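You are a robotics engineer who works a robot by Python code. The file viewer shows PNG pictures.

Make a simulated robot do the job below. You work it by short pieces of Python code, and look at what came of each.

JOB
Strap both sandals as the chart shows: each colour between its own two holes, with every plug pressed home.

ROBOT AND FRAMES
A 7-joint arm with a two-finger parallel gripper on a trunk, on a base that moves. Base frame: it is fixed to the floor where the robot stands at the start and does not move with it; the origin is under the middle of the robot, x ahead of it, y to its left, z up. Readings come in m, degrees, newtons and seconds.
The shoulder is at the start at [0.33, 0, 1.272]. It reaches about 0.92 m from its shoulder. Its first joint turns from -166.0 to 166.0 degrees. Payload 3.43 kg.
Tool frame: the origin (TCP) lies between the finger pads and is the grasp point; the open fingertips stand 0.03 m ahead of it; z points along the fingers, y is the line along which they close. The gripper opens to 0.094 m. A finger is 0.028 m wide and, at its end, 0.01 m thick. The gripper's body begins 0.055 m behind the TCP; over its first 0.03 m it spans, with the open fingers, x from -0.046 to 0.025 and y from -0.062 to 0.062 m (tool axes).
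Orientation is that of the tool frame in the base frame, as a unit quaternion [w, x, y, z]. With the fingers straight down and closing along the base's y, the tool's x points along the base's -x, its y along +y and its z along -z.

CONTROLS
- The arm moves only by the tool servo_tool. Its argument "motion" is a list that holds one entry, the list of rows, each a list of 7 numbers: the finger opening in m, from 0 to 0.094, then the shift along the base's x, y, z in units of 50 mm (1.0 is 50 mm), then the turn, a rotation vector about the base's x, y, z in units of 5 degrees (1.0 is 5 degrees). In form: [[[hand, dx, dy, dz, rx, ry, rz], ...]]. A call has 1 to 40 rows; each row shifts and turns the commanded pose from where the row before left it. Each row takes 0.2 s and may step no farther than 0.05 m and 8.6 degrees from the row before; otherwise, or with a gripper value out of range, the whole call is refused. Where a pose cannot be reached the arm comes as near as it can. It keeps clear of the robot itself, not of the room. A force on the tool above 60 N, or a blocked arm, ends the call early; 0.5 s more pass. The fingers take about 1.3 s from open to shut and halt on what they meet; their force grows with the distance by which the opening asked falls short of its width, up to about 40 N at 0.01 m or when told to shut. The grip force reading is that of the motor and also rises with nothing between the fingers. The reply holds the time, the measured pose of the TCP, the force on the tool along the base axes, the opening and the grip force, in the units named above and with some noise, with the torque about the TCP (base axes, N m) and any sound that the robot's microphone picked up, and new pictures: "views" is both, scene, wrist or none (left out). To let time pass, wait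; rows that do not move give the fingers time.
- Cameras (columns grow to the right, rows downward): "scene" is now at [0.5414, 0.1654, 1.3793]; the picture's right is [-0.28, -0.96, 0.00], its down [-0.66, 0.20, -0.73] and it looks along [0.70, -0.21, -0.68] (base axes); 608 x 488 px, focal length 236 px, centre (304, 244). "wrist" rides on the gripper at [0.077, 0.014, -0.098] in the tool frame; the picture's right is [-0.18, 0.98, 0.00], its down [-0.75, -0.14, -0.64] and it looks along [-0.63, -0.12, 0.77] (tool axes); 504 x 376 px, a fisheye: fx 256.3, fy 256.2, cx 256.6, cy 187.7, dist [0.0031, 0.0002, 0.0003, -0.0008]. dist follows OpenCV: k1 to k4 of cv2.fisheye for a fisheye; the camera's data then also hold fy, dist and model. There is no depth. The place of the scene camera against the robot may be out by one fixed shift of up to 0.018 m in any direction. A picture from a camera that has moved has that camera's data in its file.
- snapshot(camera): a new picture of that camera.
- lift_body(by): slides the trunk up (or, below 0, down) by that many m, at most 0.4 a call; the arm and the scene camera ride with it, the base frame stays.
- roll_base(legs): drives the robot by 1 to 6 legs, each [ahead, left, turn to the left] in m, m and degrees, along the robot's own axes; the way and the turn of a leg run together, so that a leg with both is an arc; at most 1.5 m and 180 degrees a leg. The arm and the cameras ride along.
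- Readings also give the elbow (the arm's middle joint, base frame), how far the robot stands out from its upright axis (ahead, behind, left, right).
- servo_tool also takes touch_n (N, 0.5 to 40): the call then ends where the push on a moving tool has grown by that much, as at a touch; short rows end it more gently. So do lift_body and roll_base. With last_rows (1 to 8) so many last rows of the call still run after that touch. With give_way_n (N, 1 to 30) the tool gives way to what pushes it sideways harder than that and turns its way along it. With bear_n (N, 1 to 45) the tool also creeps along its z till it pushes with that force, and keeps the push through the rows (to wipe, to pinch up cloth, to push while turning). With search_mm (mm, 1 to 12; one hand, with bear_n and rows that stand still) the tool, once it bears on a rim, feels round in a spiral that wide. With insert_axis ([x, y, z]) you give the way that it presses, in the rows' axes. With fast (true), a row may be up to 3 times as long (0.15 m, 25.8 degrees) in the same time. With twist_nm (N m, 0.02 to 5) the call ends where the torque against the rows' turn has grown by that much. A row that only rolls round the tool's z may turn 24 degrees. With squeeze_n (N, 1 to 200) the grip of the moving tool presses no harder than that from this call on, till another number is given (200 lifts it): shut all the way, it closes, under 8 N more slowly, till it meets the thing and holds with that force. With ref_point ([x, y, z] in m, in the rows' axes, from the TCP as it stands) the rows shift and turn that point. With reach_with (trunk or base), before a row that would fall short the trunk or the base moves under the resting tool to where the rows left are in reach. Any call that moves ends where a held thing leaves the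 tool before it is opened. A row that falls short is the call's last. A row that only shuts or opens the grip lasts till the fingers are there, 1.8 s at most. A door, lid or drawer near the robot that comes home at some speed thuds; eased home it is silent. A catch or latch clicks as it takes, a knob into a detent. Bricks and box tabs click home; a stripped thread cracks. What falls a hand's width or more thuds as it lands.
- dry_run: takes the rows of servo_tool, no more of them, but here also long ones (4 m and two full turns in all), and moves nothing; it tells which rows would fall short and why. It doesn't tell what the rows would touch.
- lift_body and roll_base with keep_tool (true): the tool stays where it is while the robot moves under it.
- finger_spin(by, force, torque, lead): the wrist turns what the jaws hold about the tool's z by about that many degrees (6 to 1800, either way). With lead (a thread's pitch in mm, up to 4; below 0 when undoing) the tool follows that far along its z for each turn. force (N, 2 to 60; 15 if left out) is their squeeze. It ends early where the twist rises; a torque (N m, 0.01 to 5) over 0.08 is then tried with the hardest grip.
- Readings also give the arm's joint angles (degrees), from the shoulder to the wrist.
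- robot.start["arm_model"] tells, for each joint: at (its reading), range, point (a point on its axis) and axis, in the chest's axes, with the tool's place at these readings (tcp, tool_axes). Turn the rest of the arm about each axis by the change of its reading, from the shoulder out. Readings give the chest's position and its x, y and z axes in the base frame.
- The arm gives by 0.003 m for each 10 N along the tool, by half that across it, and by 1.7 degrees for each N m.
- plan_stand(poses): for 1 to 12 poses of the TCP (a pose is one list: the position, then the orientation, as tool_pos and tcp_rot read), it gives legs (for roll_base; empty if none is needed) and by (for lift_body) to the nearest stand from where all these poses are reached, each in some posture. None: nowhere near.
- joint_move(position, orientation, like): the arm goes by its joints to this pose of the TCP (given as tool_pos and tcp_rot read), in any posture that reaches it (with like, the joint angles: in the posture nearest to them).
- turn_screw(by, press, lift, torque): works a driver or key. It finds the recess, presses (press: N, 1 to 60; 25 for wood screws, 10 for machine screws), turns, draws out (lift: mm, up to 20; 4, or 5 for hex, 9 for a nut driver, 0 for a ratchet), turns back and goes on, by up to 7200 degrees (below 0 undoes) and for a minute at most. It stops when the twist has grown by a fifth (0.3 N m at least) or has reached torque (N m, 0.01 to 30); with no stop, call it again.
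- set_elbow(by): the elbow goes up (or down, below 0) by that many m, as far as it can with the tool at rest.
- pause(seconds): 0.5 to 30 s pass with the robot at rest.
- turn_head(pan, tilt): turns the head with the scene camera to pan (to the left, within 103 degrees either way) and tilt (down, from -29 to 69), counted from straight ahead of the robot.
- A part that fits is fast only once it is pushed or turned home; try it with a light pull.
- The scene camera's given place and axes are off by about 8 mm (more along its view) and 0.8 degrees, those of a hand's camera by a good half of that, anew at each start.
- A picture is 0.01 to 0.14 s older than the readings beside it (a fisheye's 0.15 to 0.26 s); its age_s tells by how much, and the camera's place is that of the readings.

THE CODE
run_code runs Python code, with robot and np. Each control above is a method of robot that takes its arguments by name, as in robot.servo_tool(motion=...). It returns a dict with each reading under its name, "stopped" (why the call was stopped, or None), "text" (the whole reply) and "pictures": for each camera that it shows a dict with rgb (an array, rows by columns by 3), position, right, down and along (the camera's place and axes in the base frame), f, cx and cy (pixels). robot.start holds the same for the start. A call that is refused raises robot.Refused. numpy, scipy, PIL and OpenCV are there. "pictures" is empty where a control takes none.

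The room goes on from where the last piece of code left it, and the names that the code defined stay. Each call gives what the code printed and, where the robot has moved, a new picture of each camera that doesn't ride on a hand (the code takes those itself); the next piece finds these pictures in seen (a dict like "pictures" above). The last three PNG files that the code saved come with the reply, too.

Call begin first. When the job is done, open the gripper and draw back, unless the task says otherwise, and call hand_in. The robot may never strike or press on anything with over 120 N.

Request:
begin()

```text
The code runs in /workdir/runs/start0.
time_s: 0.0
tool_pos: [0.6756, -0.2195, 1.0939]
tcp_rot: [0.0, -0.001, 1.0, 0.0]
wrist_force: [-0.1, 0.3, 0.2]
wrist_torque: [0.01, -0.01, -0.01]
gripper_width: 0.0942
grip_force: 0.1
joint angles: [86.6, 81.6, -78.7, 110.0, -94.2, 103.4, -158.0]
elbow: [0.3897, -0.366, 1.2247]
trunk travel left (down, up): [-0.467, 0.143]
robot x, y, heading: [0.0007, 0.0006, -0.1]
stands out: [0.747, 0.45, 0.29, 0.437]
chest position: [0.3307, -0.001, 1.2729]
chest axes: [[1.0, 0.0, -0.0002], [0.0, 1.0, 0.0001], [0.0002, -0.0001, 1.0]]
head pan, tilt: [-16.5, 43.2]
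at 0 s; pictures: scene
```

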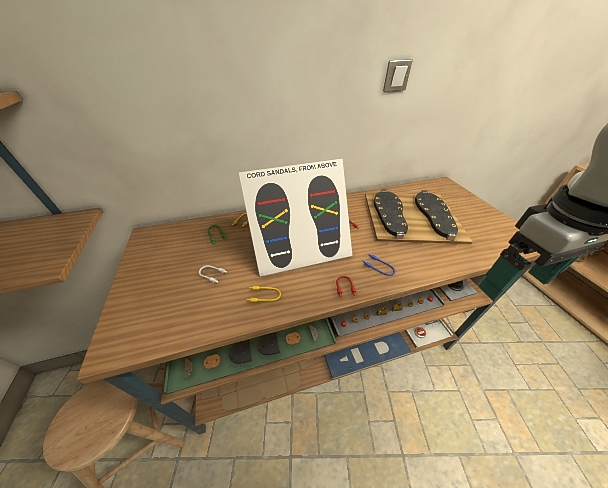

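```python
import numpy as np, cv2, json
from PIL import Image
print(robot.start.keys())
print(robot.start['arm_model'])
s=robot.snapshot(camera='scene')
p=s['pictures']['scene']
print({k:v for k,v in p.items() if k!='rgb'})
Image.fromarray(p['rgb']).crop((180,140,500,320)).resize((1600,900),Image.BICUBIC).save('a.png')
s=robot.snapshot(camera='wrist')
p=s['pictures']['wrist']
print({k:v for k,v in p.items() if k!='rgb'})
Image.fromarray(p['rgb']).resize((1008,752),Image.BICUBIC).save('b.png')
print(s['text'])
```

```text
dict_keys(['stopped', 'text', 'time_s', 'tool_pos', 'tcp_rot', 'wrist_force', 'wrist_torque', 'gripper_width', 'grip_force', 'joint angles', 'elbow', 'trunk travel left (down, up)', 'robot x, y, heading', 'stands out', 'chest position', 'chest axes', 'head pan, tilt', 'pictures', 'arm_model'])
{'at': [86.62, 81.59, -78.73, 109.98, -94.2, 103.39, -157.96], 'range': [[-164.0, 164.0], [-66.0, 124.0], [-147.0, 147.0], [2.0, 147.0], [-164.0, 164.0], [-115.0, 115.0], [-172.0, 172.0]], 'point': [[-0.0002, 0.0001, 0.1003], [-0.0002, 0.0001, 0.0003], [0.0063, -0.1098, -0.016], [0.0582, -0.3652, -0.0467], [0.1678, -0.3612, -0.025], [0.3453, -0.2197, 0.0269], [0.3453, -0.2197, -0.0431]], 'axis': [[0.0002, -0.0001, -1.0], [-0.9983, -0.0589, -0.0001], [0.0583, -0.9875, -0.1461], [-0.1867, -0.1546, 0.9702], [0.9018, 0.3649, 0.2317], [-0.3751, 0.927, -0.0001], [0.0001, 0.0, -1.0]], 'slides': [False, False, False, False, False, False, False], 'tcp': [0.3453, -0.2197, -0.1781], 'tool_axes': [[-1.0, 0.0001, -0.0001], [0.0001, 1.0, 0.0], [0.0001, 0.0, -1.0]]}
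{'position': array([0.5414, 0.1654, 1.3793]), 'right': array([-0.2848, -0.9586,  0.    ]), 'down': array([-0.6564,  0.1951, -0.7288]), 'along': array([ 0.6986, -0.2075, -0.6848]), 'f': 236.2, 'cx': 304.0, 'cy': 244.0, 'age_s': 0.095}
{'position': array([ 0.5994, -0.2059,  1.1912]), 'right': array([0.1838, 0.983 , 0.    ]), 'down': array([ 0.7541, -0.141 ,  0.6414]), 'along': array([ 0.6304, -0.1178, -0.7672]), 'f': 256.3, 'cx': 256.6, 'cy': 187.7, 'fy': 256.2, 'dist': array([ 0.0031,  0.0002,  0.0003, -0.0008]), 'model': 'fisheye', 'age_s': 0.212}
taken
at 0 s; pictures: a.png, b.png
```

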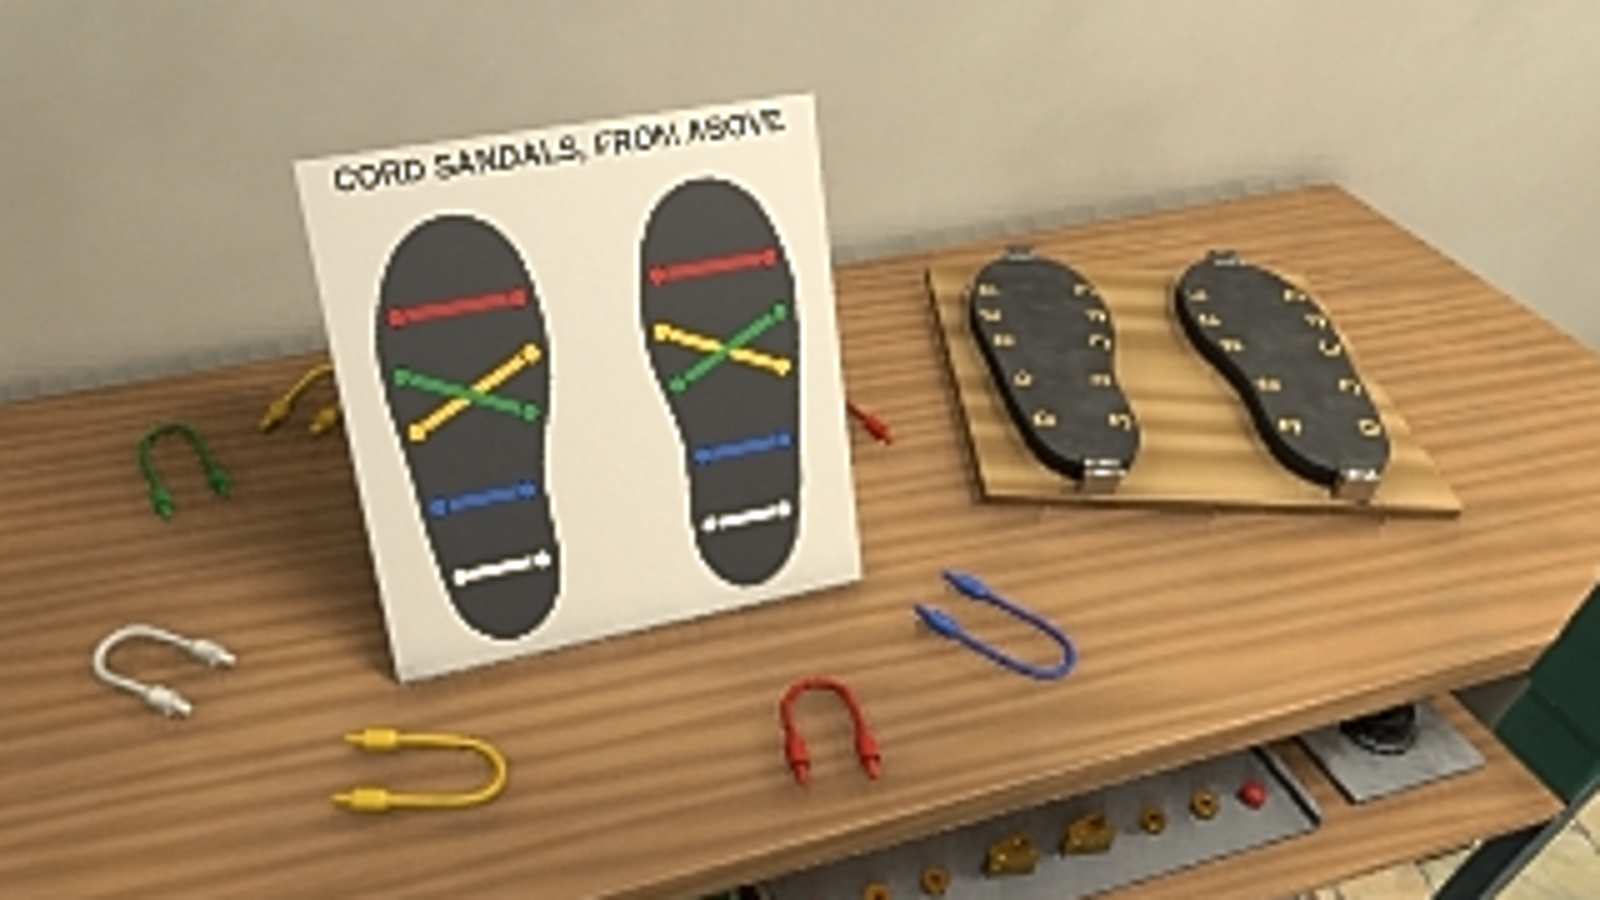

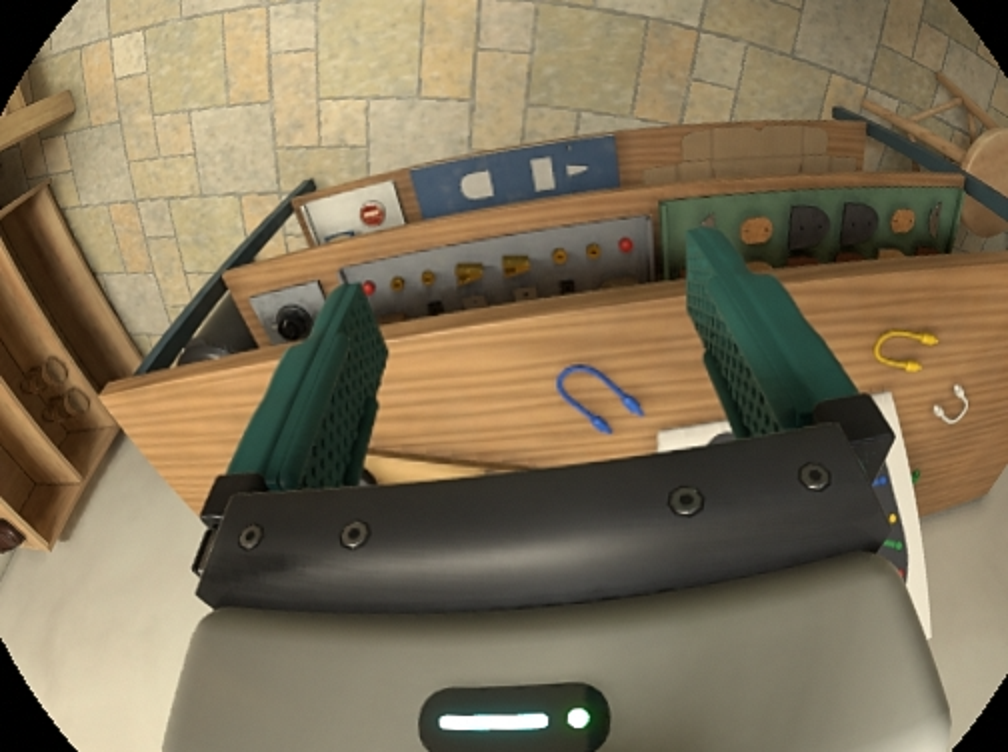

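```python
from scipy.spatial.transform import Rotation as Rot
np.set_printoptions(precision=4,suppress=True,linewidth=160)
def ray(p,u,v):
    if p.get('model')=='fisheye':
        x=(u-p['cx'])/p['f']; y=(v-p['cy'])/p['fy']
        td=np.hypot(x,y); k=p['dist']; t=td
        for _ in range(8):
            t=td/(1+k[0]*t**2+k[1]*t**4+k[2]*t**6+k[3]*t**8)
        s=np.sin(t)/td if td>1e-9 else 1
        d=np.array([x*s,y*s,np.cos(t)])
    else:
        d=np.array([(u-p['cx'])/p['f'],(v-p['cy'])/p['f'],1.]);d/=np.linalg.norm(d)
    return np.array(p['position']), d[0]*np.array(p['right'])+d[1]*np.array(p['down'])+d[2]*np.array(p['along'])
def proj(p,X):
    X=np.asarray(X,float); d=X-np.array(p['position'])
    x=d@np.array(p['right']);y=d@np.array(p['down']);z=d@np.array(p['along'])
    if p.get('model')=='fisheye':
        r=np.hypot(x,y);t=np.arctan2(r,z);k=p['dist']
        td=t*(1+k[0]*t**2+k[1]*t**4+k[2]*t**6+k[3]*t**8)
        r=np.maximum(r,1e-12)
        return np.stack([p['cx']+p['f']*td*x/r,p['cy']+p['fy']*td*y/r],-1)
    return np.stack([p['cx']+p['f']*x/z,p['cy']+p['f']*y/z],-1)
def onz(p,u,v,z):
    o,d=ray(p,u,v); return o+d*(z-o[2])/d[2]
def tri(rs):
    A=np.zeros((3,3));b=np.zeros(3)
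    for o,d in rs:
        M=np.eye(3)-np.outer(d,d);A+=M;b+=M@o
    X=np.linalg.solve(A,b)
    return X,[np.linalg.norm(np.cross(X-o,d)) for o,d in rs]
S0=robot.snapshot(camera='scene')['pictures']['scene'];W0=p
def sc(u,v): return 180+u/5-0.4,140+v/5-0.4
for a,b in [((945,573),(608,432)),((916,610),(642,414)),((345,738),(920,369)),((333,799),(937,341))]:
    print(tri([ray(S0,*sc(*a)),ray(W0,b[0]/2,b[1]/2)]))
```

```text
(array([ 0.9844, -0.1806,  0.8386]), [np.float64(0.0033500464245387104), np.float64(0.003349383357271958)])
(array([ 0.9582, -0.146 ,  0.8439]), [np.float64(0.0019893961903439147), np.float64(0.001988865951304352)])
(array([0.9722, 0.2011, 0.8321]), [np.float64(0.0007860947465304888), np.float64(0.0007879843751830099)])
(array([0.9324, 0.2121, 0.8331]), [np.float64(0.0009225459496647947), np.float64(0.0009240295198430691)])
at 0 s; pictures: none, as the robot has not moved
```

```python
for n,a in dict(chartL=(400,682),chartR=(860,579),boardFL=(985,500),boardFR=(1460,515),boardBL=(925,268),green=(180,470),yellow2=(300,400),white=(160,665),yellow=(430,770),red=(830,730),blue=(1000,620),red2=(885,435),tBR=(1330,185)).items():
    print(n,onz(S0,*sc(*a),0.83))
for n,a in dict(FL=(78,378),BL=(133,228),FR=(521,225),F=(480,277)).items(): print(n,onz(S0,*a,0.83))
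for a,b in [((400,682),(295,160)),((860,579),(813,95))]:
    B=onz(S0,*sc(*a),0.83)
    for z in (1.0,1.05,1.1,1.15): print(B,onz(S0,*sc(*b),z))
top=np.zeros((900,1400,3),np.uint8)
xs=1.65-np.arange(900)/1000; ys=0.7-np.arange(1400)/1000
X,Y=np.meshgrid(xs,ys,indexing='ij')
uv=proj(S0,np.stack([X,Y,np.full_like(X,0.83)],-1)).astype(np.float32)
Image.fromarray(cv2.remap(S0['rgb'],uv[...,0],uv[...,1],cv2.INTER_CUBIC)).save('a.png')
```

```text
chartL [1.0063 0.1648 0.83  ]
chartR [ 1.0064 -0.1331  0.83  ]
boardFL [ 1.0515 -0.2485  0.83  ]
boardFR [ 0.9453 -0.5521  0.83  ]
boardBL [ 1.3389 -0.3499  0.83  ]
green [1.2433 0.2855 0.83  ]
yellow2 [1.3021 0.1958 0.83  ]
white [1.0605 0.3012 0.83  ]
yellow [0.9394 0.1584 0.83  ]
red [ 0.9013 -0.0656  0.83  ]
blue [ 0.949  -0.2017  0.83  ]
red2 [ 1.1363 -0.2135  0.83  ]
tBR [ 1.3653 -0.7998  0.83  ]
FL [0.8409 0.5757 0.83  ]
BL [1.362  0.5745 0.83  ]
FR [ 0.971 -0.803  0.83 ]
F [ 0.817  -0.4592  0.83  ]
[1.0063 0.1648 0.83  ] [1.3459 0.1639 1.    ]
[1.0063 0.1648 0.83  ] [1.2399 0.1641 1.05  ]
[1.0063 0.1648 0.83  ] [1.1338 0.1643 1.1   ]
[1.0063 0.1648 0.83  ] [1.0277 0.1645 1.15  ]
[ 1.0064 -0.1331  0.83  ] [ 1.3426 -0.2245  1.    ]
[ 1.0064 -0.1331  0.83  ] [ 1.237  -0.1731  1.05  ]
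[ 1.0064 -0.1331  0.83  ] [ 1.1313 -0.1217  1.1   ]
[ 1.0064 -0.1331  0.83  ] [ 1.0257 -0.0703  1.15  ]
at 0 s; pictures: a.png
```

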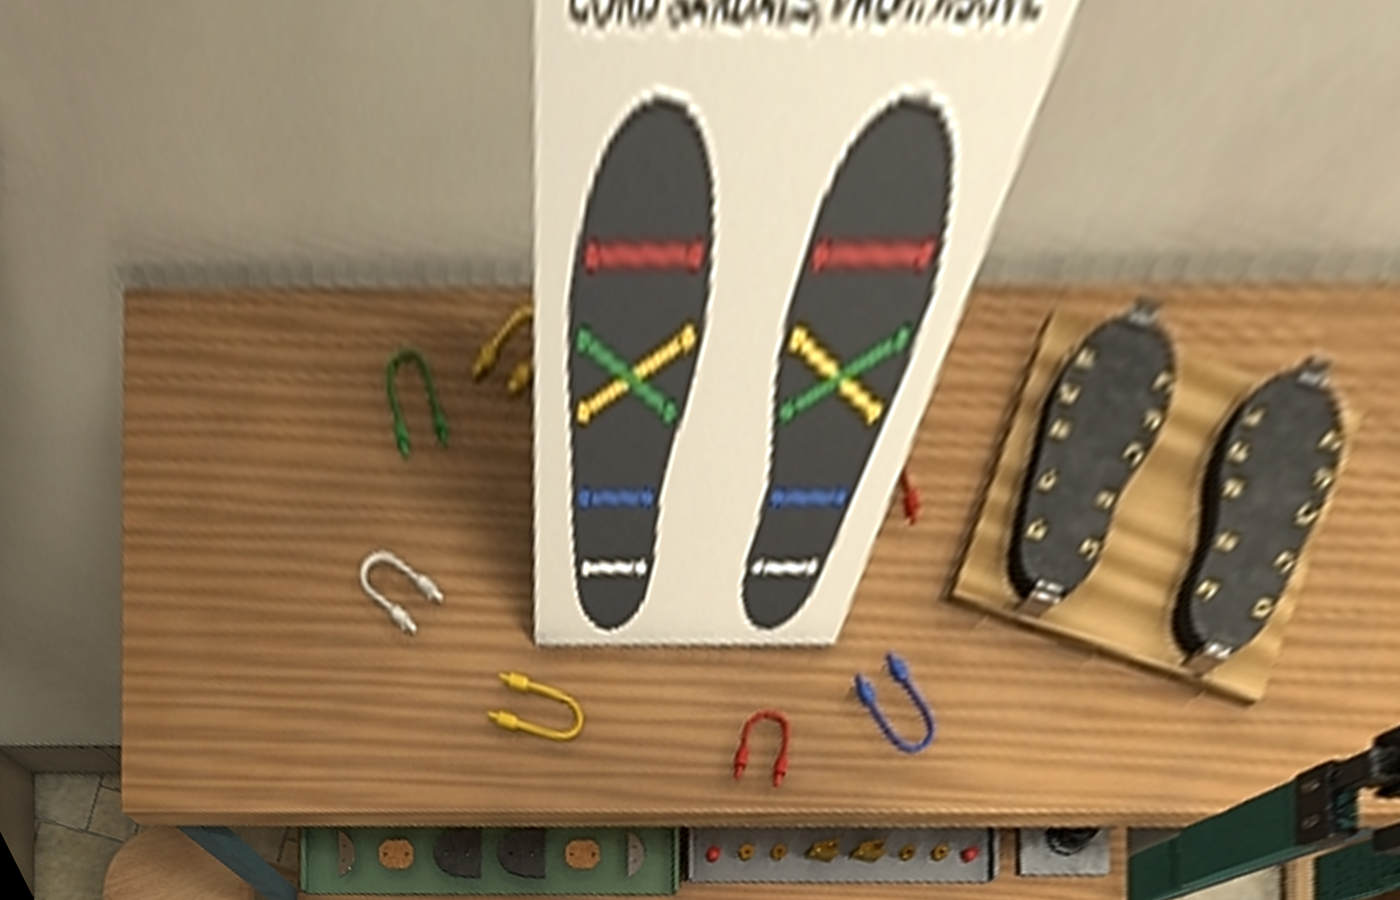

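```python
def Rq(q): return Rot.from_quat([q[1],q[2],q[3],q[0]])
def qR(R):
    q=R.as_quat(); return [float(q[3]),float(q[0]),float(q[1]),float(q[2])]
class St: pass
G=St(); G.last=robot.start; G.hand=0.094
def upd(r):
    if 'tool_pos' in r: G.last=r
    return r
def pose(): return np.array(G.last['tool_pos']),Rq(G.last['tcp_rot'])
def brief(r=None):
    r=r or G.last
    print('t',r['time_s'],'pos',r['tool_pos'],'F',r['wrist_force'],'w',r['gripper_width'],'gf',r['grip_force'],'J',r['joint angles'],'stop',r['stopped'])
def mkrows(p0,R0,p1,R1,hand,step=0.04,ang=7.0,n=None):
    d=np.array(p1)-p0; rv=np.degrees((R1*R0.inv()).as_rotvec())
    if n is None: n=max(1,int(np.ceil(max(np.linalg.norm(d)/step,np.linalg.norm(rv)/ang))))
    return [[float(hand)]+[float(x) for x in d/n/0.05]+[float(x) for x in rv/n/5]]*n
def still(n=1,hand=None): return [[float(G.hand if hand is None else hand),0,0,0,0,0,0]]*n
def servo(rows,**k):
    k.setdefault('views','none')
    r=upd(robot.servo_tool(motion=[rows],**k)); G.hand=rows[-1][0]; return r
def go(p1=None,R1=None,hand=None,step=0.04,ang=7.0,settle=1,quiet=False,**k):
    p0,R0=pose()
    if p1 is None:p1=p0
    if R1 is None:R1=R0
    if hand is None:hand=G.hand
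    rows=mkrows(p0,R0,p1,R1,hand,step,ang)+still(settle,hand)
    while rows:
        r=servo(rows[:40],**k); rows=rows[40:]
        if r['stopped']: break
    p,R=pose(); e=np.linalg.norm(p-p1); ea=np.degrees((R*R1.inv()).magnitude())
    if r['stopped'] or e>0.003 or ea>1.5: print('!! go: err',round(e,4),round(ea,2),r['stopped'])
    if not quiet: brief()
    return r
def wpic(): return robot.snapshot(camera='wrist')['pictures']['wrist']
def spic(): return robot.snapshot(camera='scene')['pictures']['scene']
def save(p,name,box=None,s=2):
    im=Image.fromarray(p['rgb'] if isinstance(p,dict) else p)
    if box: im=im.crop(box)
    im.resize((int(im.width*s),int(im.height*s)),Image.BICUBIC).save(name)
r=upd(robot.turn_head(pan=0,tilt=69)); print(r['text'])
save(r['pictures']['scene'],'a.png')
```

```text
time_s: 1.3
tool_pos: [0.6755, -0.2195, 1.0938]
tcp_rot: [0.0, -0.001, 1.0, 0.0]
wrist_force: [0.0, -0.3, -0.6]
wrist_torque: [-0.01, 0.02, 0.01]
gripper_width: 0.0942
grip_force: 0.1
joint angles: [86.6, 81.6, -78.7, 110.0, -94.2, 103.4, -158.0]
elbow: [0.3897, -0.366, 1.2247]
trunk travel left (down, up): [-0.467, 0.143]
robot x, y, heading: [0.0007, 0.0006, -0.1]
stands out: [0.747, 0.45, 0.29, 0.437]
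chest position: [0.3307, -0.001, 1.2729]
chest axes: [[1.0, 0.0, -0.0002], [0.0, 1.0, 0.0001], [0.0002, -0.0001, 1.0]]
head pan, tilt: [0.1, 68.8]
at 1 s; pictures: scene, a.png
```

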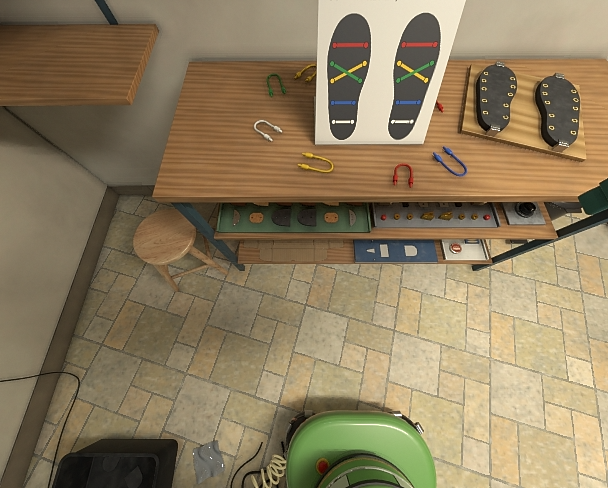

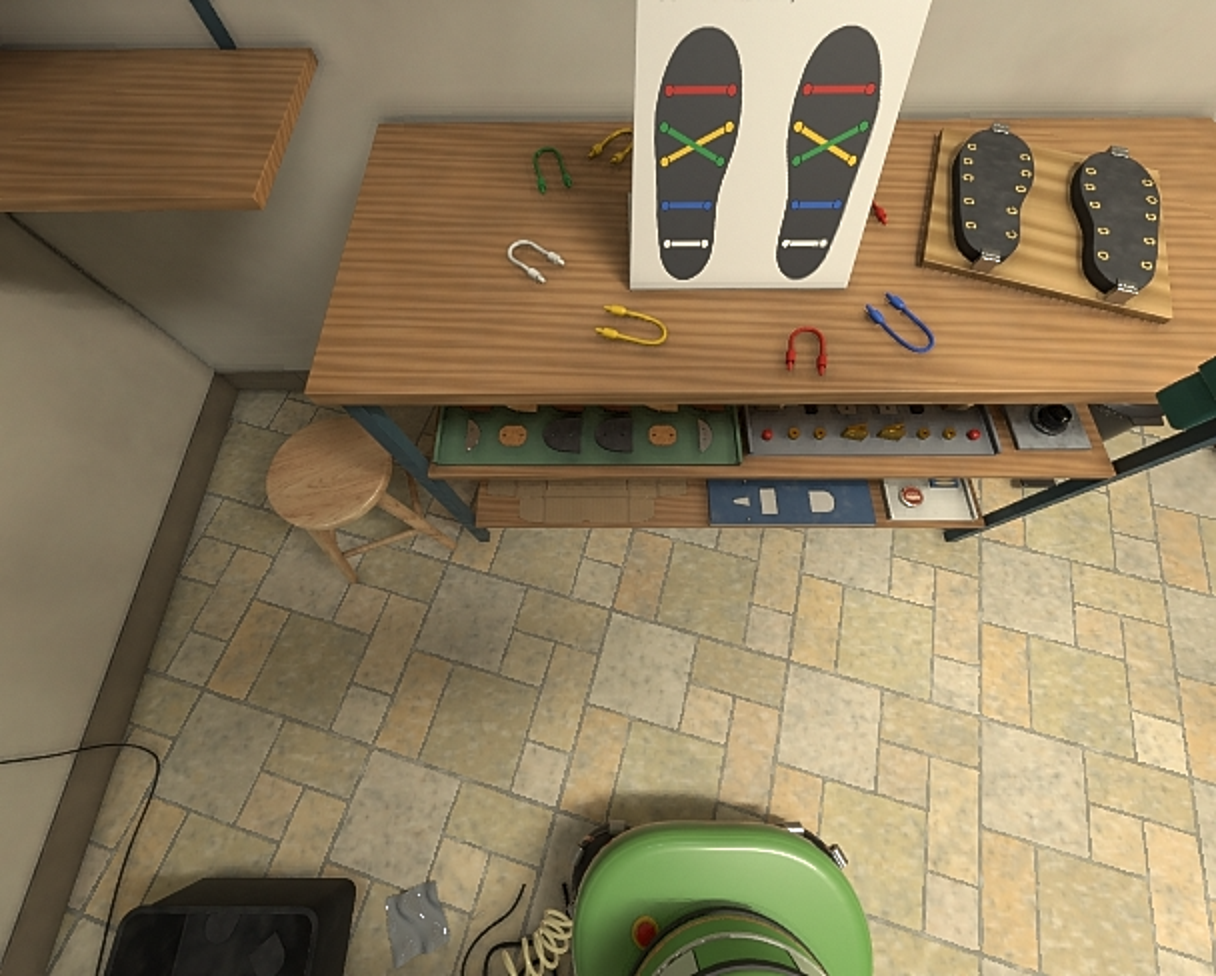

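```python
p=r['pictures']['scene']
for z in (0,0.2,0.3): print(onz(p,355,410,z))
print(onz(p,243,270,0),onz(p,475,270,0),onz(p,175,290,0))
r=upd(robot.lift_body(by=0.14)); brief()
r=upd(robot.roll_base(legs=[[0.35,0,0]])); print(r['text'])
save(r['pictures']['scene'],'a.png')
save(wpic(),'b.png')
```

```text
[ 0.1774 -0.0494  0.    ]
[ 0.2268 -0.013   0.2   ]
[0.2515 0.0053 0.3   ]
[0.8655 0.5519 0.    ] [ 0.8675 -0.8029 -0.    ] [0.7485 0.9258 0.    ]
t 3.5 pos [0.6765, -0.2206, 1.234] F [0.9, 1.1, 0.1] w 0.0942 gf 0.0 J [86.6, 81.8, -78.7, 109.9, -94.0, 103.4, -158.0] stop None
time_s: 6.9
tool_pos: [1.0241, -0.2189, 1.234]
tcp_rot: [0.0, -0.002, 1.0, 0.0]
wrist_force: [0.1, 0.5, 1.0]
wrist_torque: [0.01, 0.01, -0.01]
gripper_width: 0.0942
grip_force: 0.1
joint angles: [86.6, 81.9, -78.7, 109.9, -93.9, 103.4, -158.0]
elbow: [0.738, -0.3641, 1.3635]
trunk travel left (down, up): [-0.606, 0.004]
robot x, y, heading: [0.3492, -0.0033, -0.0]
stands out: [0.747, 0.45, 0.29, 0.437]
chest position: [0.6783, 0.0019, 1.4098]
chest axes: [[1.0, 0.0016, 0.0], [-0.0016, 1.0, 0.0001], [0.0, -0.0001, 1.0]]
head pan, tilt: [0.1, 68.8]
at 7 s; pictures: scene, a.png, b.png
```

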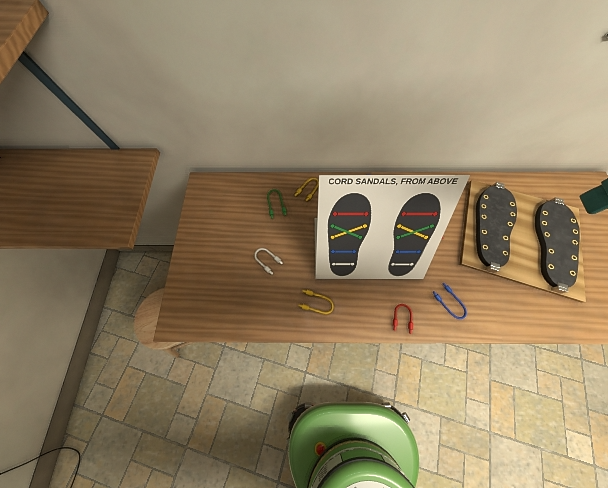

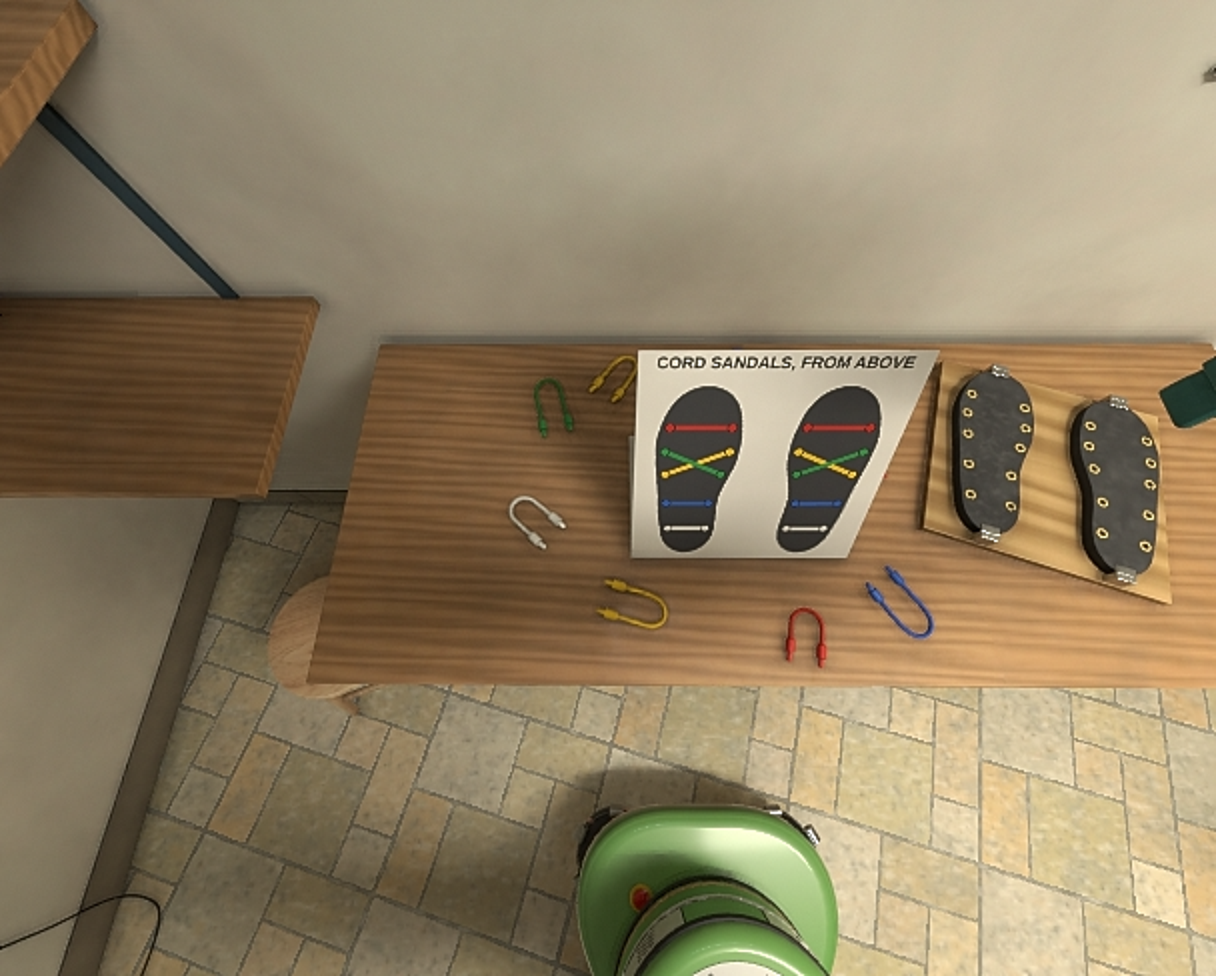

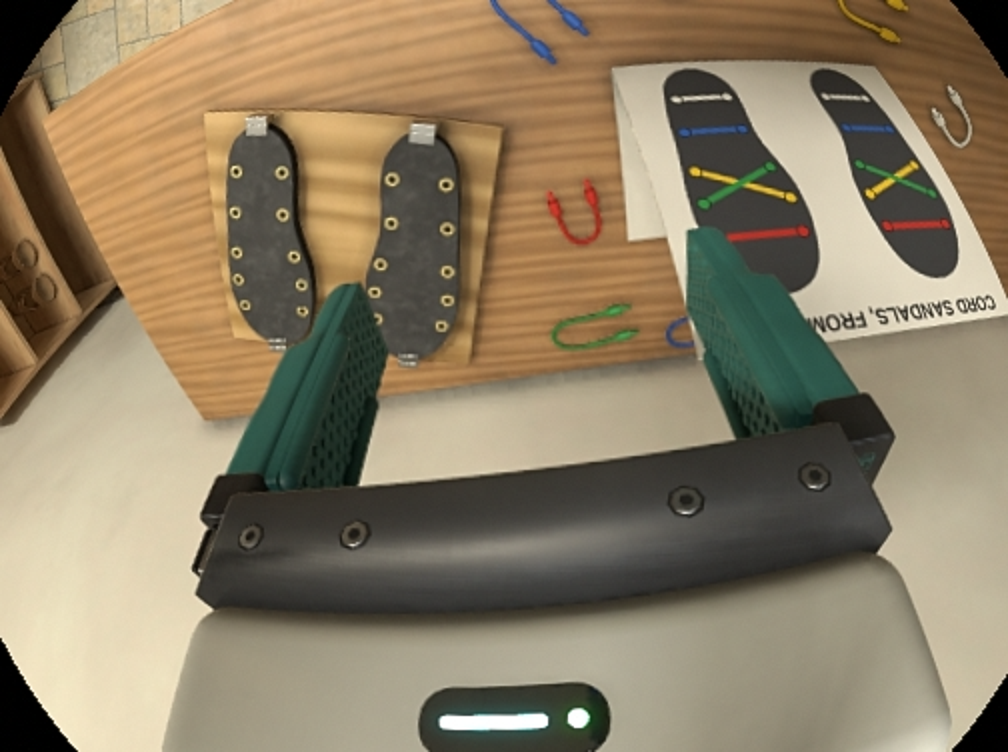

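```python
S1=r['pictures']['scene']; W1=wpic()
print('chart TL',tri([ray(S0,*sc(295,160)),ray(S1,639/2,350/2)]))
print('chart TR',tri([ray(S0,*sc(813,95)),ray(S1,938/2,350/2)]))
print('chart FR',tri([ray(S0,*sc(860,579)),ray(S1,848/2,557/2),ray(W1,612/2,68/2)]))
print('chart BR',onz(W1,629/2,241/2,0.83))
print('table back',onz(W1,500/2,386/2,0.83))
DOWN=Rq([0,0,1,0])
rows=mkrows(*pose(),[1.21,-0.1,1.22],DOWN,0.094)
print(robot.dry_run(motion=[rows])['text'])
```

```text
chart TL (array([1.1558, 0.1651, 1.0894]), [np.float64(0.0009105441619383025), np.float64(0.0009109046372157746)])
chart TR (array([ 1.1587, -0.1349,  1.0869]), [np.float64(0.00019120765720843138), np.float64(0.00019164107632338556)])
chart FR (array([ 1.0043, -0.1284,  0.8403]), [np.float64(0.005122138849520589), np.float64(0.004216447166138306), np.float64(0.006787610287975129)])
chart BR [ 1.1979 -0.1235  0.83  ]
table back [ 1.3755 -0.3015  0.83  ]
every row is in reach
at 7 s; pictures: scene
```

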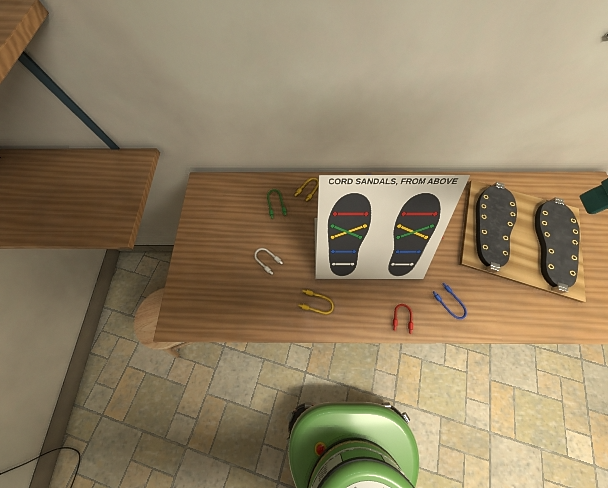

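```python
go([1.12,-0.26,1.16],DOWN)
W2=wpic(); save(W2,'a.png')
go([1.24,-0.22,1.2],DOWN)
W3=wpic(); save(W3,'b.png')
go([1.26,0.0,1.2],DOWN)
W4=wpic(); save(W4,'c.png')
```

```text
t 8.2 pos [1.1181, -0.2604, 1.1596] F [0.5, 0.3, 0.5] w 0.0942 gf 0.1 J [76.5, 80.3, -86.2, 87.5, -99.8, 93.5, -169.7] stop None
t 10.4 pos [1.2424, -0.2184, 1.1995] F [-0.6, -0.8, 0.5] w 0.0942 gf 0.1 J [55.8, 89.4, -89.8, 62.9, -91.0, 89.8, -172.4] stop None
t 12.4 pos [1.2601, -0.0017, 1.2019] F [-0.5, 0.7, 0.0] w 0.0942 gf 0.1 J [37.7, 89.7, -90.3, 69.0, -89.9, 89.8, -148.2] stop None
at 12 s; pictures: scene, a.png, b.png, c.png
```

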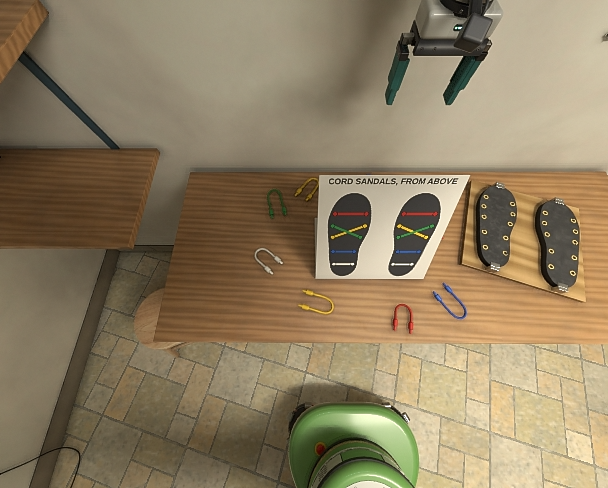

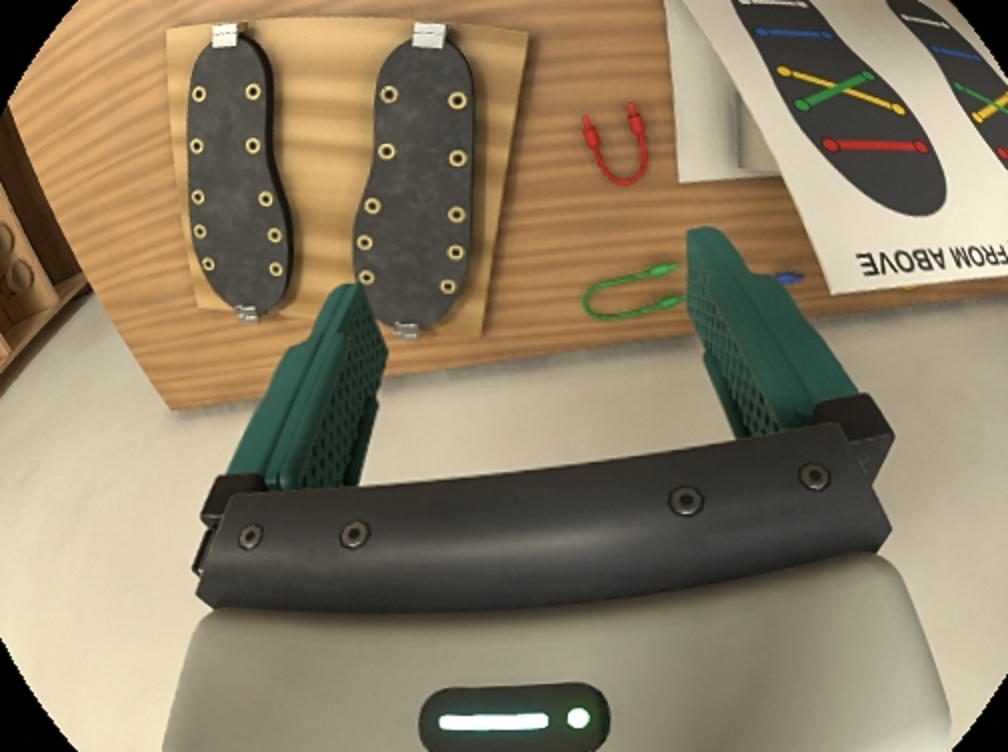

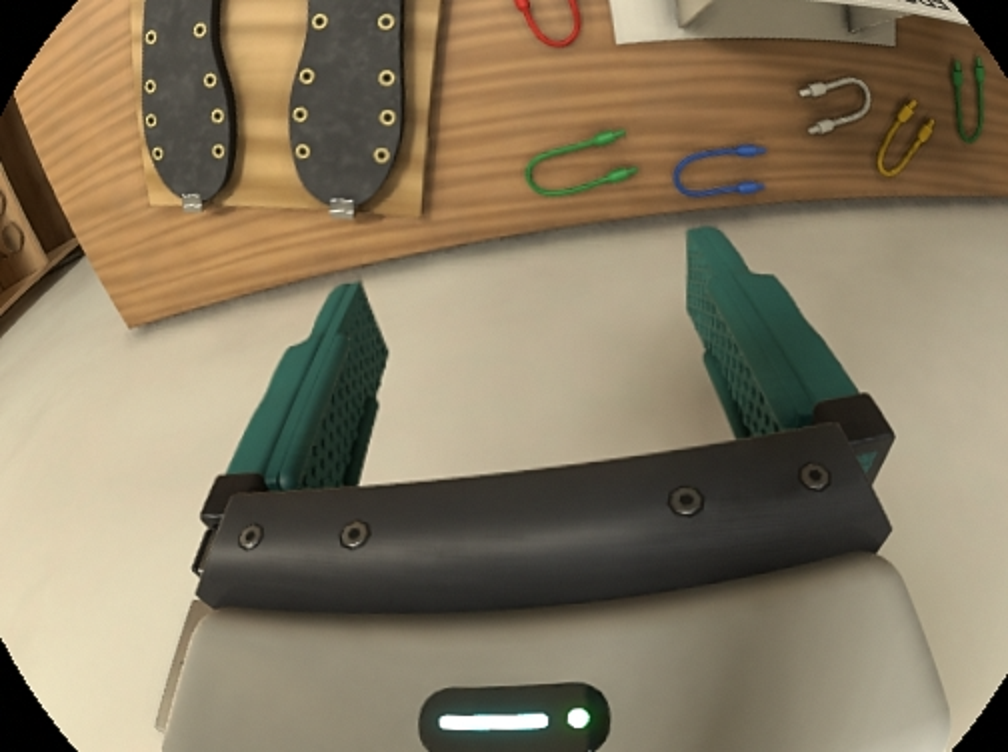

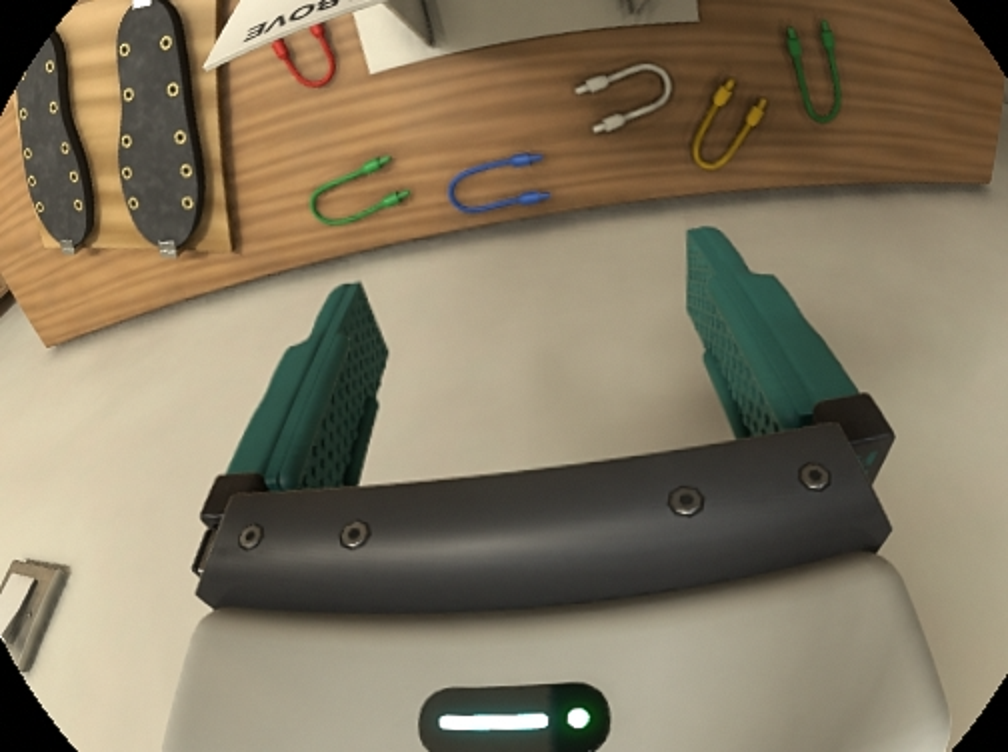

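```python
def ortho(p,x0,x1,y0,y1,z,res=0.001,grid=0.05):
    xs=np.arange(x1,x0,-res); ys=np.arange(y1,y0,-res)
    X,Y=np.meshgrid(xs,ys,indexing='ij')
    uv=proj(p,np.stack([X,Y,np.full_like(X,z)],-1)).astype(np.float32)
    im=cv2.remap(p['rgb'],uv[...,0],uv[...,1],cv2.INTER_CUBIC).copy()
    if grid:
        for x in np.arange(np.ceil(x0/grid)*grid,x1,grid):
            v=int(round((x1-x)/res)); cv2.line(im,(0,v),(12,v),(0,255,255),1); cv2.putText(im,'%.3f'%x,(14,v+4),0,0.4,(0,255,255),1)
            for y in np.arange(np.ceil(y0/grid)*grid,y1,grid):
                cv2.drawMarker(im,(int(round((y1-y)/res)),v),(0,255,255),cv2.MARKER_CROSS,5,1)
        for y in np.arange(np.ceil(y0/grid)*grid,y1,grid):
            u=int(round((y1-y)/res)); cv2.putText(im,'%.3f'%y,(u-20,12),0,0.4,(0,255,255),1)
    return im
save(ortho(W4,1.1,1.42,-0.35,0.4,0.835,0.0005),'a.png',s=1)
save(ortho(W2,0.95,1.42,-0.7,-0.05,0.85,0.0005),'b.png',s=1)
```

```text
at 12 s; pictures: a.png, b.png
```

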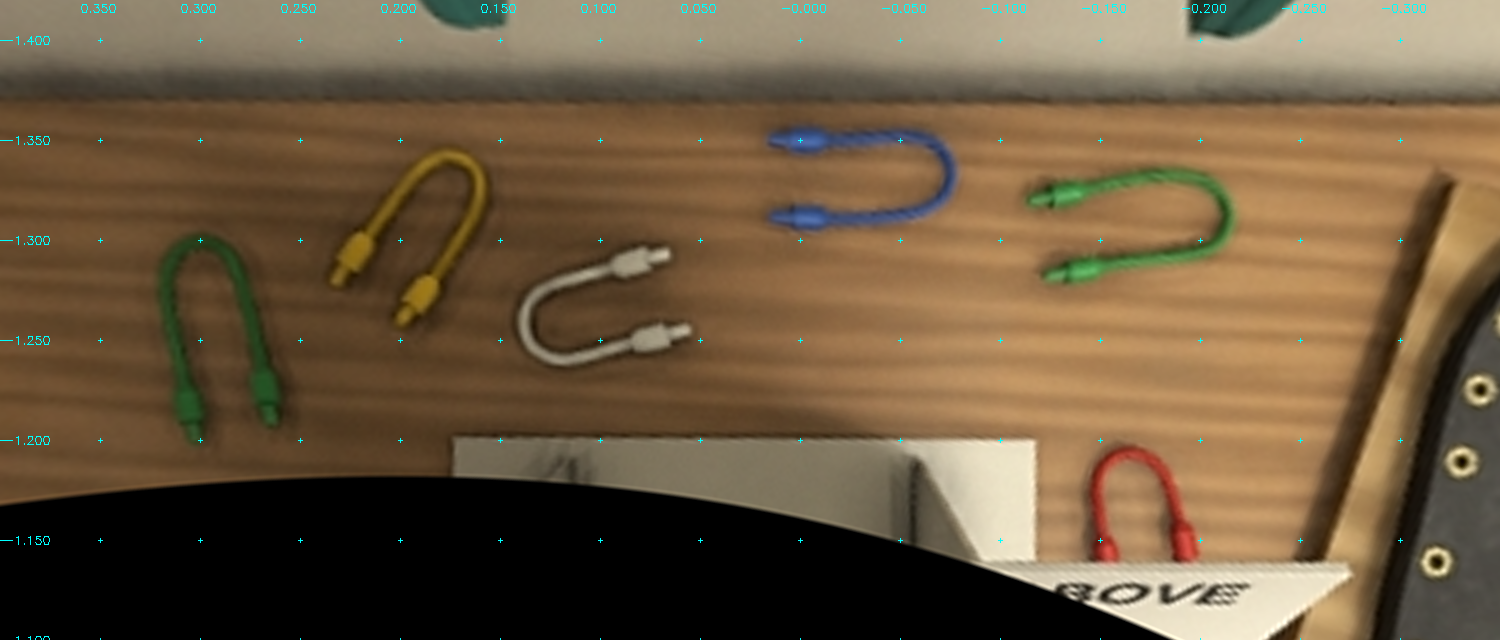

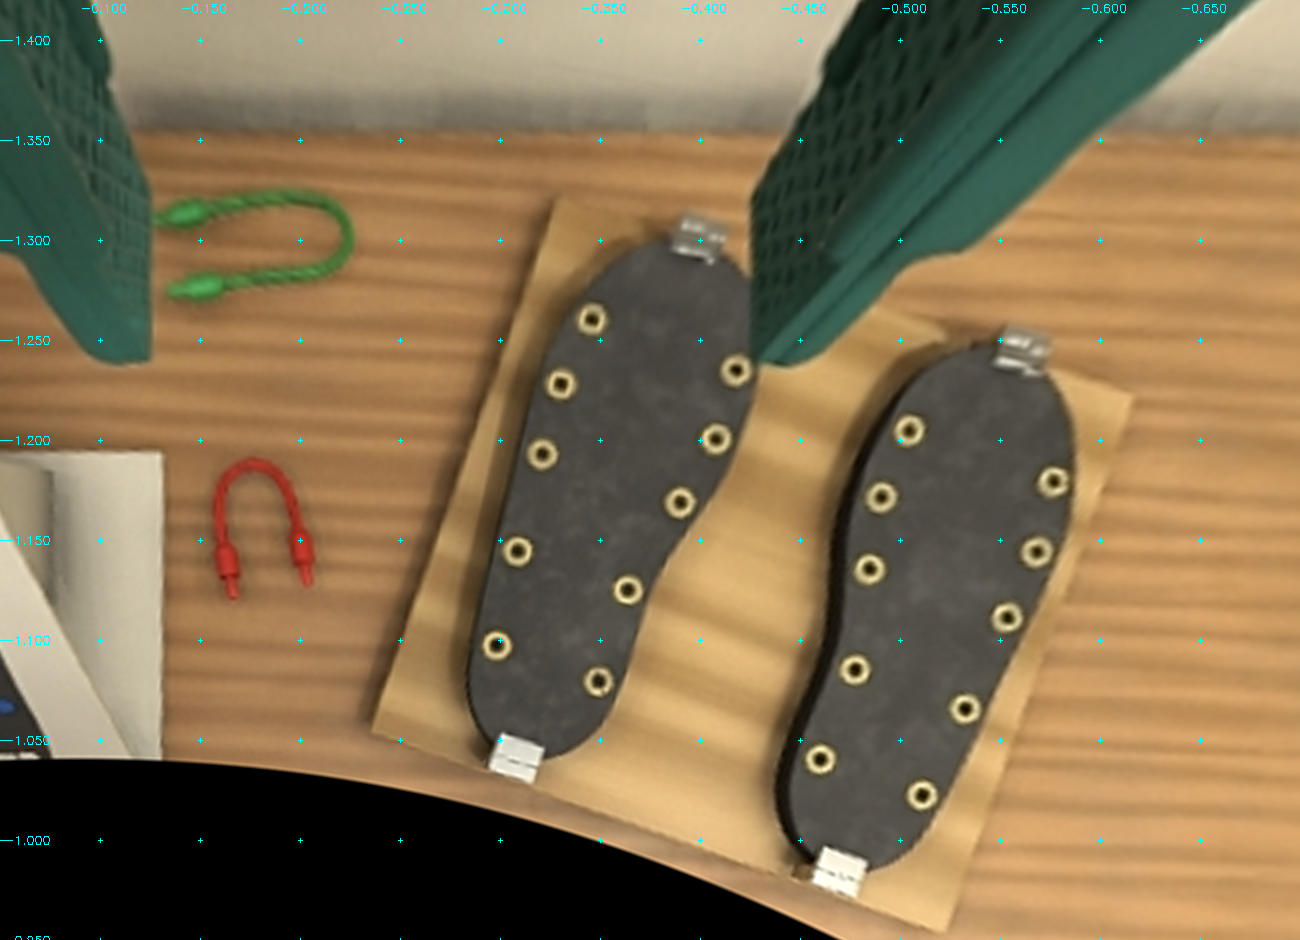

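```python
r=upd(robot.turn_head(pan=0,tilt=35)); p=r['pictures']['scene']; print({k:v for k,v in p.items() if k!='rgb'})
Rt=Rot.from_euler('z',-90,degrees=True)*DOWN
tgt=[1.08,0.13,1.36]
for Rt in (Rot.from_euler('z',-90,degrees=True)*DOWN,Rot.from_euler('z',90,degrees=True)*DOWN):
    print(robot.dry_run(motion=[mkrows(*pose(),tgt,Rt,0.094)])['text'])
```

```text
{'position': array([0.9018, 0.1963, 1.5333]), 'right': array([ 0.0032, -1.    ,  0.    ]), 'down': array([-0.5739, -0.0018, -0.8189]), 'along': array([ 0.8189,  0.0026, -0.5739]), 'f': 236.2, 'cx': 304.0, 'cy': 244.0, 'age_s': 0.09}
every row is in reach
would fall short: row 7, 8, 9, 10, 11, 12, 13 (row 7: joint 7 at its end (1 is at the shoulder); short by 0.018 m and 6.0 degrees; another posture of the arm reaches the last pose; with reach_with the robot looks for a place from which the rows are in reach)
at 14 s; pictures: scene
```

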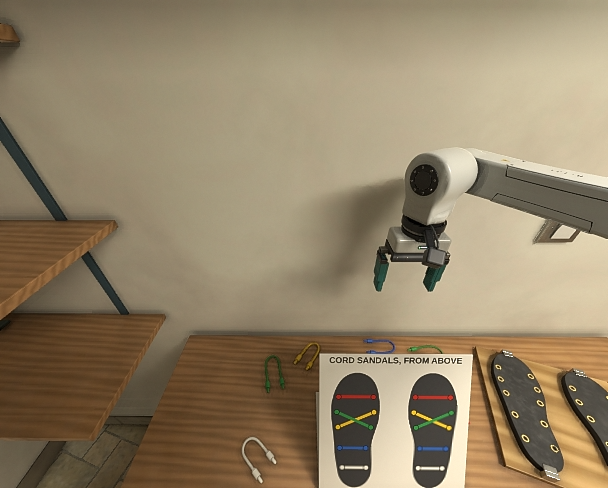

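```python
def Rz(a): return Rot.from_euler('z',a,degrees=True)
go([1.12,0.19,1.45],DOWN)
r=upd(robot.turn_head(pan=0,tilt=5)); P1=spic(); T1=pose()
go([1.12,0.19,1.45],Rz(-90)*DOWN)
P2=spic(); T2=pose()
def orthotool(p,T,ax,off,res=0.0003,ext=((-0.13,0.13),(-0.27,0.05))):
    pos,R=T
    a=np.arange(*ext[0],res); z=np.arange(*ext[1],res)
    A,Z=np.meshgrid(a,z)
    L=np.stack([A,np.full_like(A,off),Z],-1) if ax=='x' else np.stack([np.full_like(A,off),A,Z],-1)
    uv=proj(p,L@R.as_matrix().T+pos).astype(np.float32)
    im=cv2.remap(p['rgb'],uv[...,0],uv[...,1],cv2.INTER_CUBIC).copy()
    for aa in np.arange(-0.12,0.121,0.02):
        for zz in np.arange(-0.26,0.05,0.02):
            cv2.drawMarker(im,(int((aa-ext[0][0])/res),int((zz-ext[1][0])/res)),(255,0,0) if abs(aa)<1e-6 or abs(zz)<1e-6 else (0,255,255),cv2.MARKER_CROSS,5,1)
    return im
save(orthotool(P1,T1,'y',0.0),'a.png',s=1)
save(orthotool(P2,T2,'x',-0.05),'b.png',s=1)
save(orthotool(P2,T2,'x',0.0),'c.png',s=1)
```

```text
t 16.9 pos [1.122, 0.1901, 1.4514] F [0.2, -0.2, 0.6] w 0.0942 gf 0.1 J [23.6, 110.1, -75.2, 81.8, -71.2, 106.7, -116.3] stop None
!! go: err 0.0039 0.4 None
t 21.2 pos [1.1187, 0.1913, 1.4466] F [0.5, 0.3, -0.4] w 0.0942 gf 0.1 J [24.9, 115.9, -82.1, 82.5, -64.9, 100.7, -28.0] stop None
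at 21 s; pictures: scene, a.png, b.png, c.png
```

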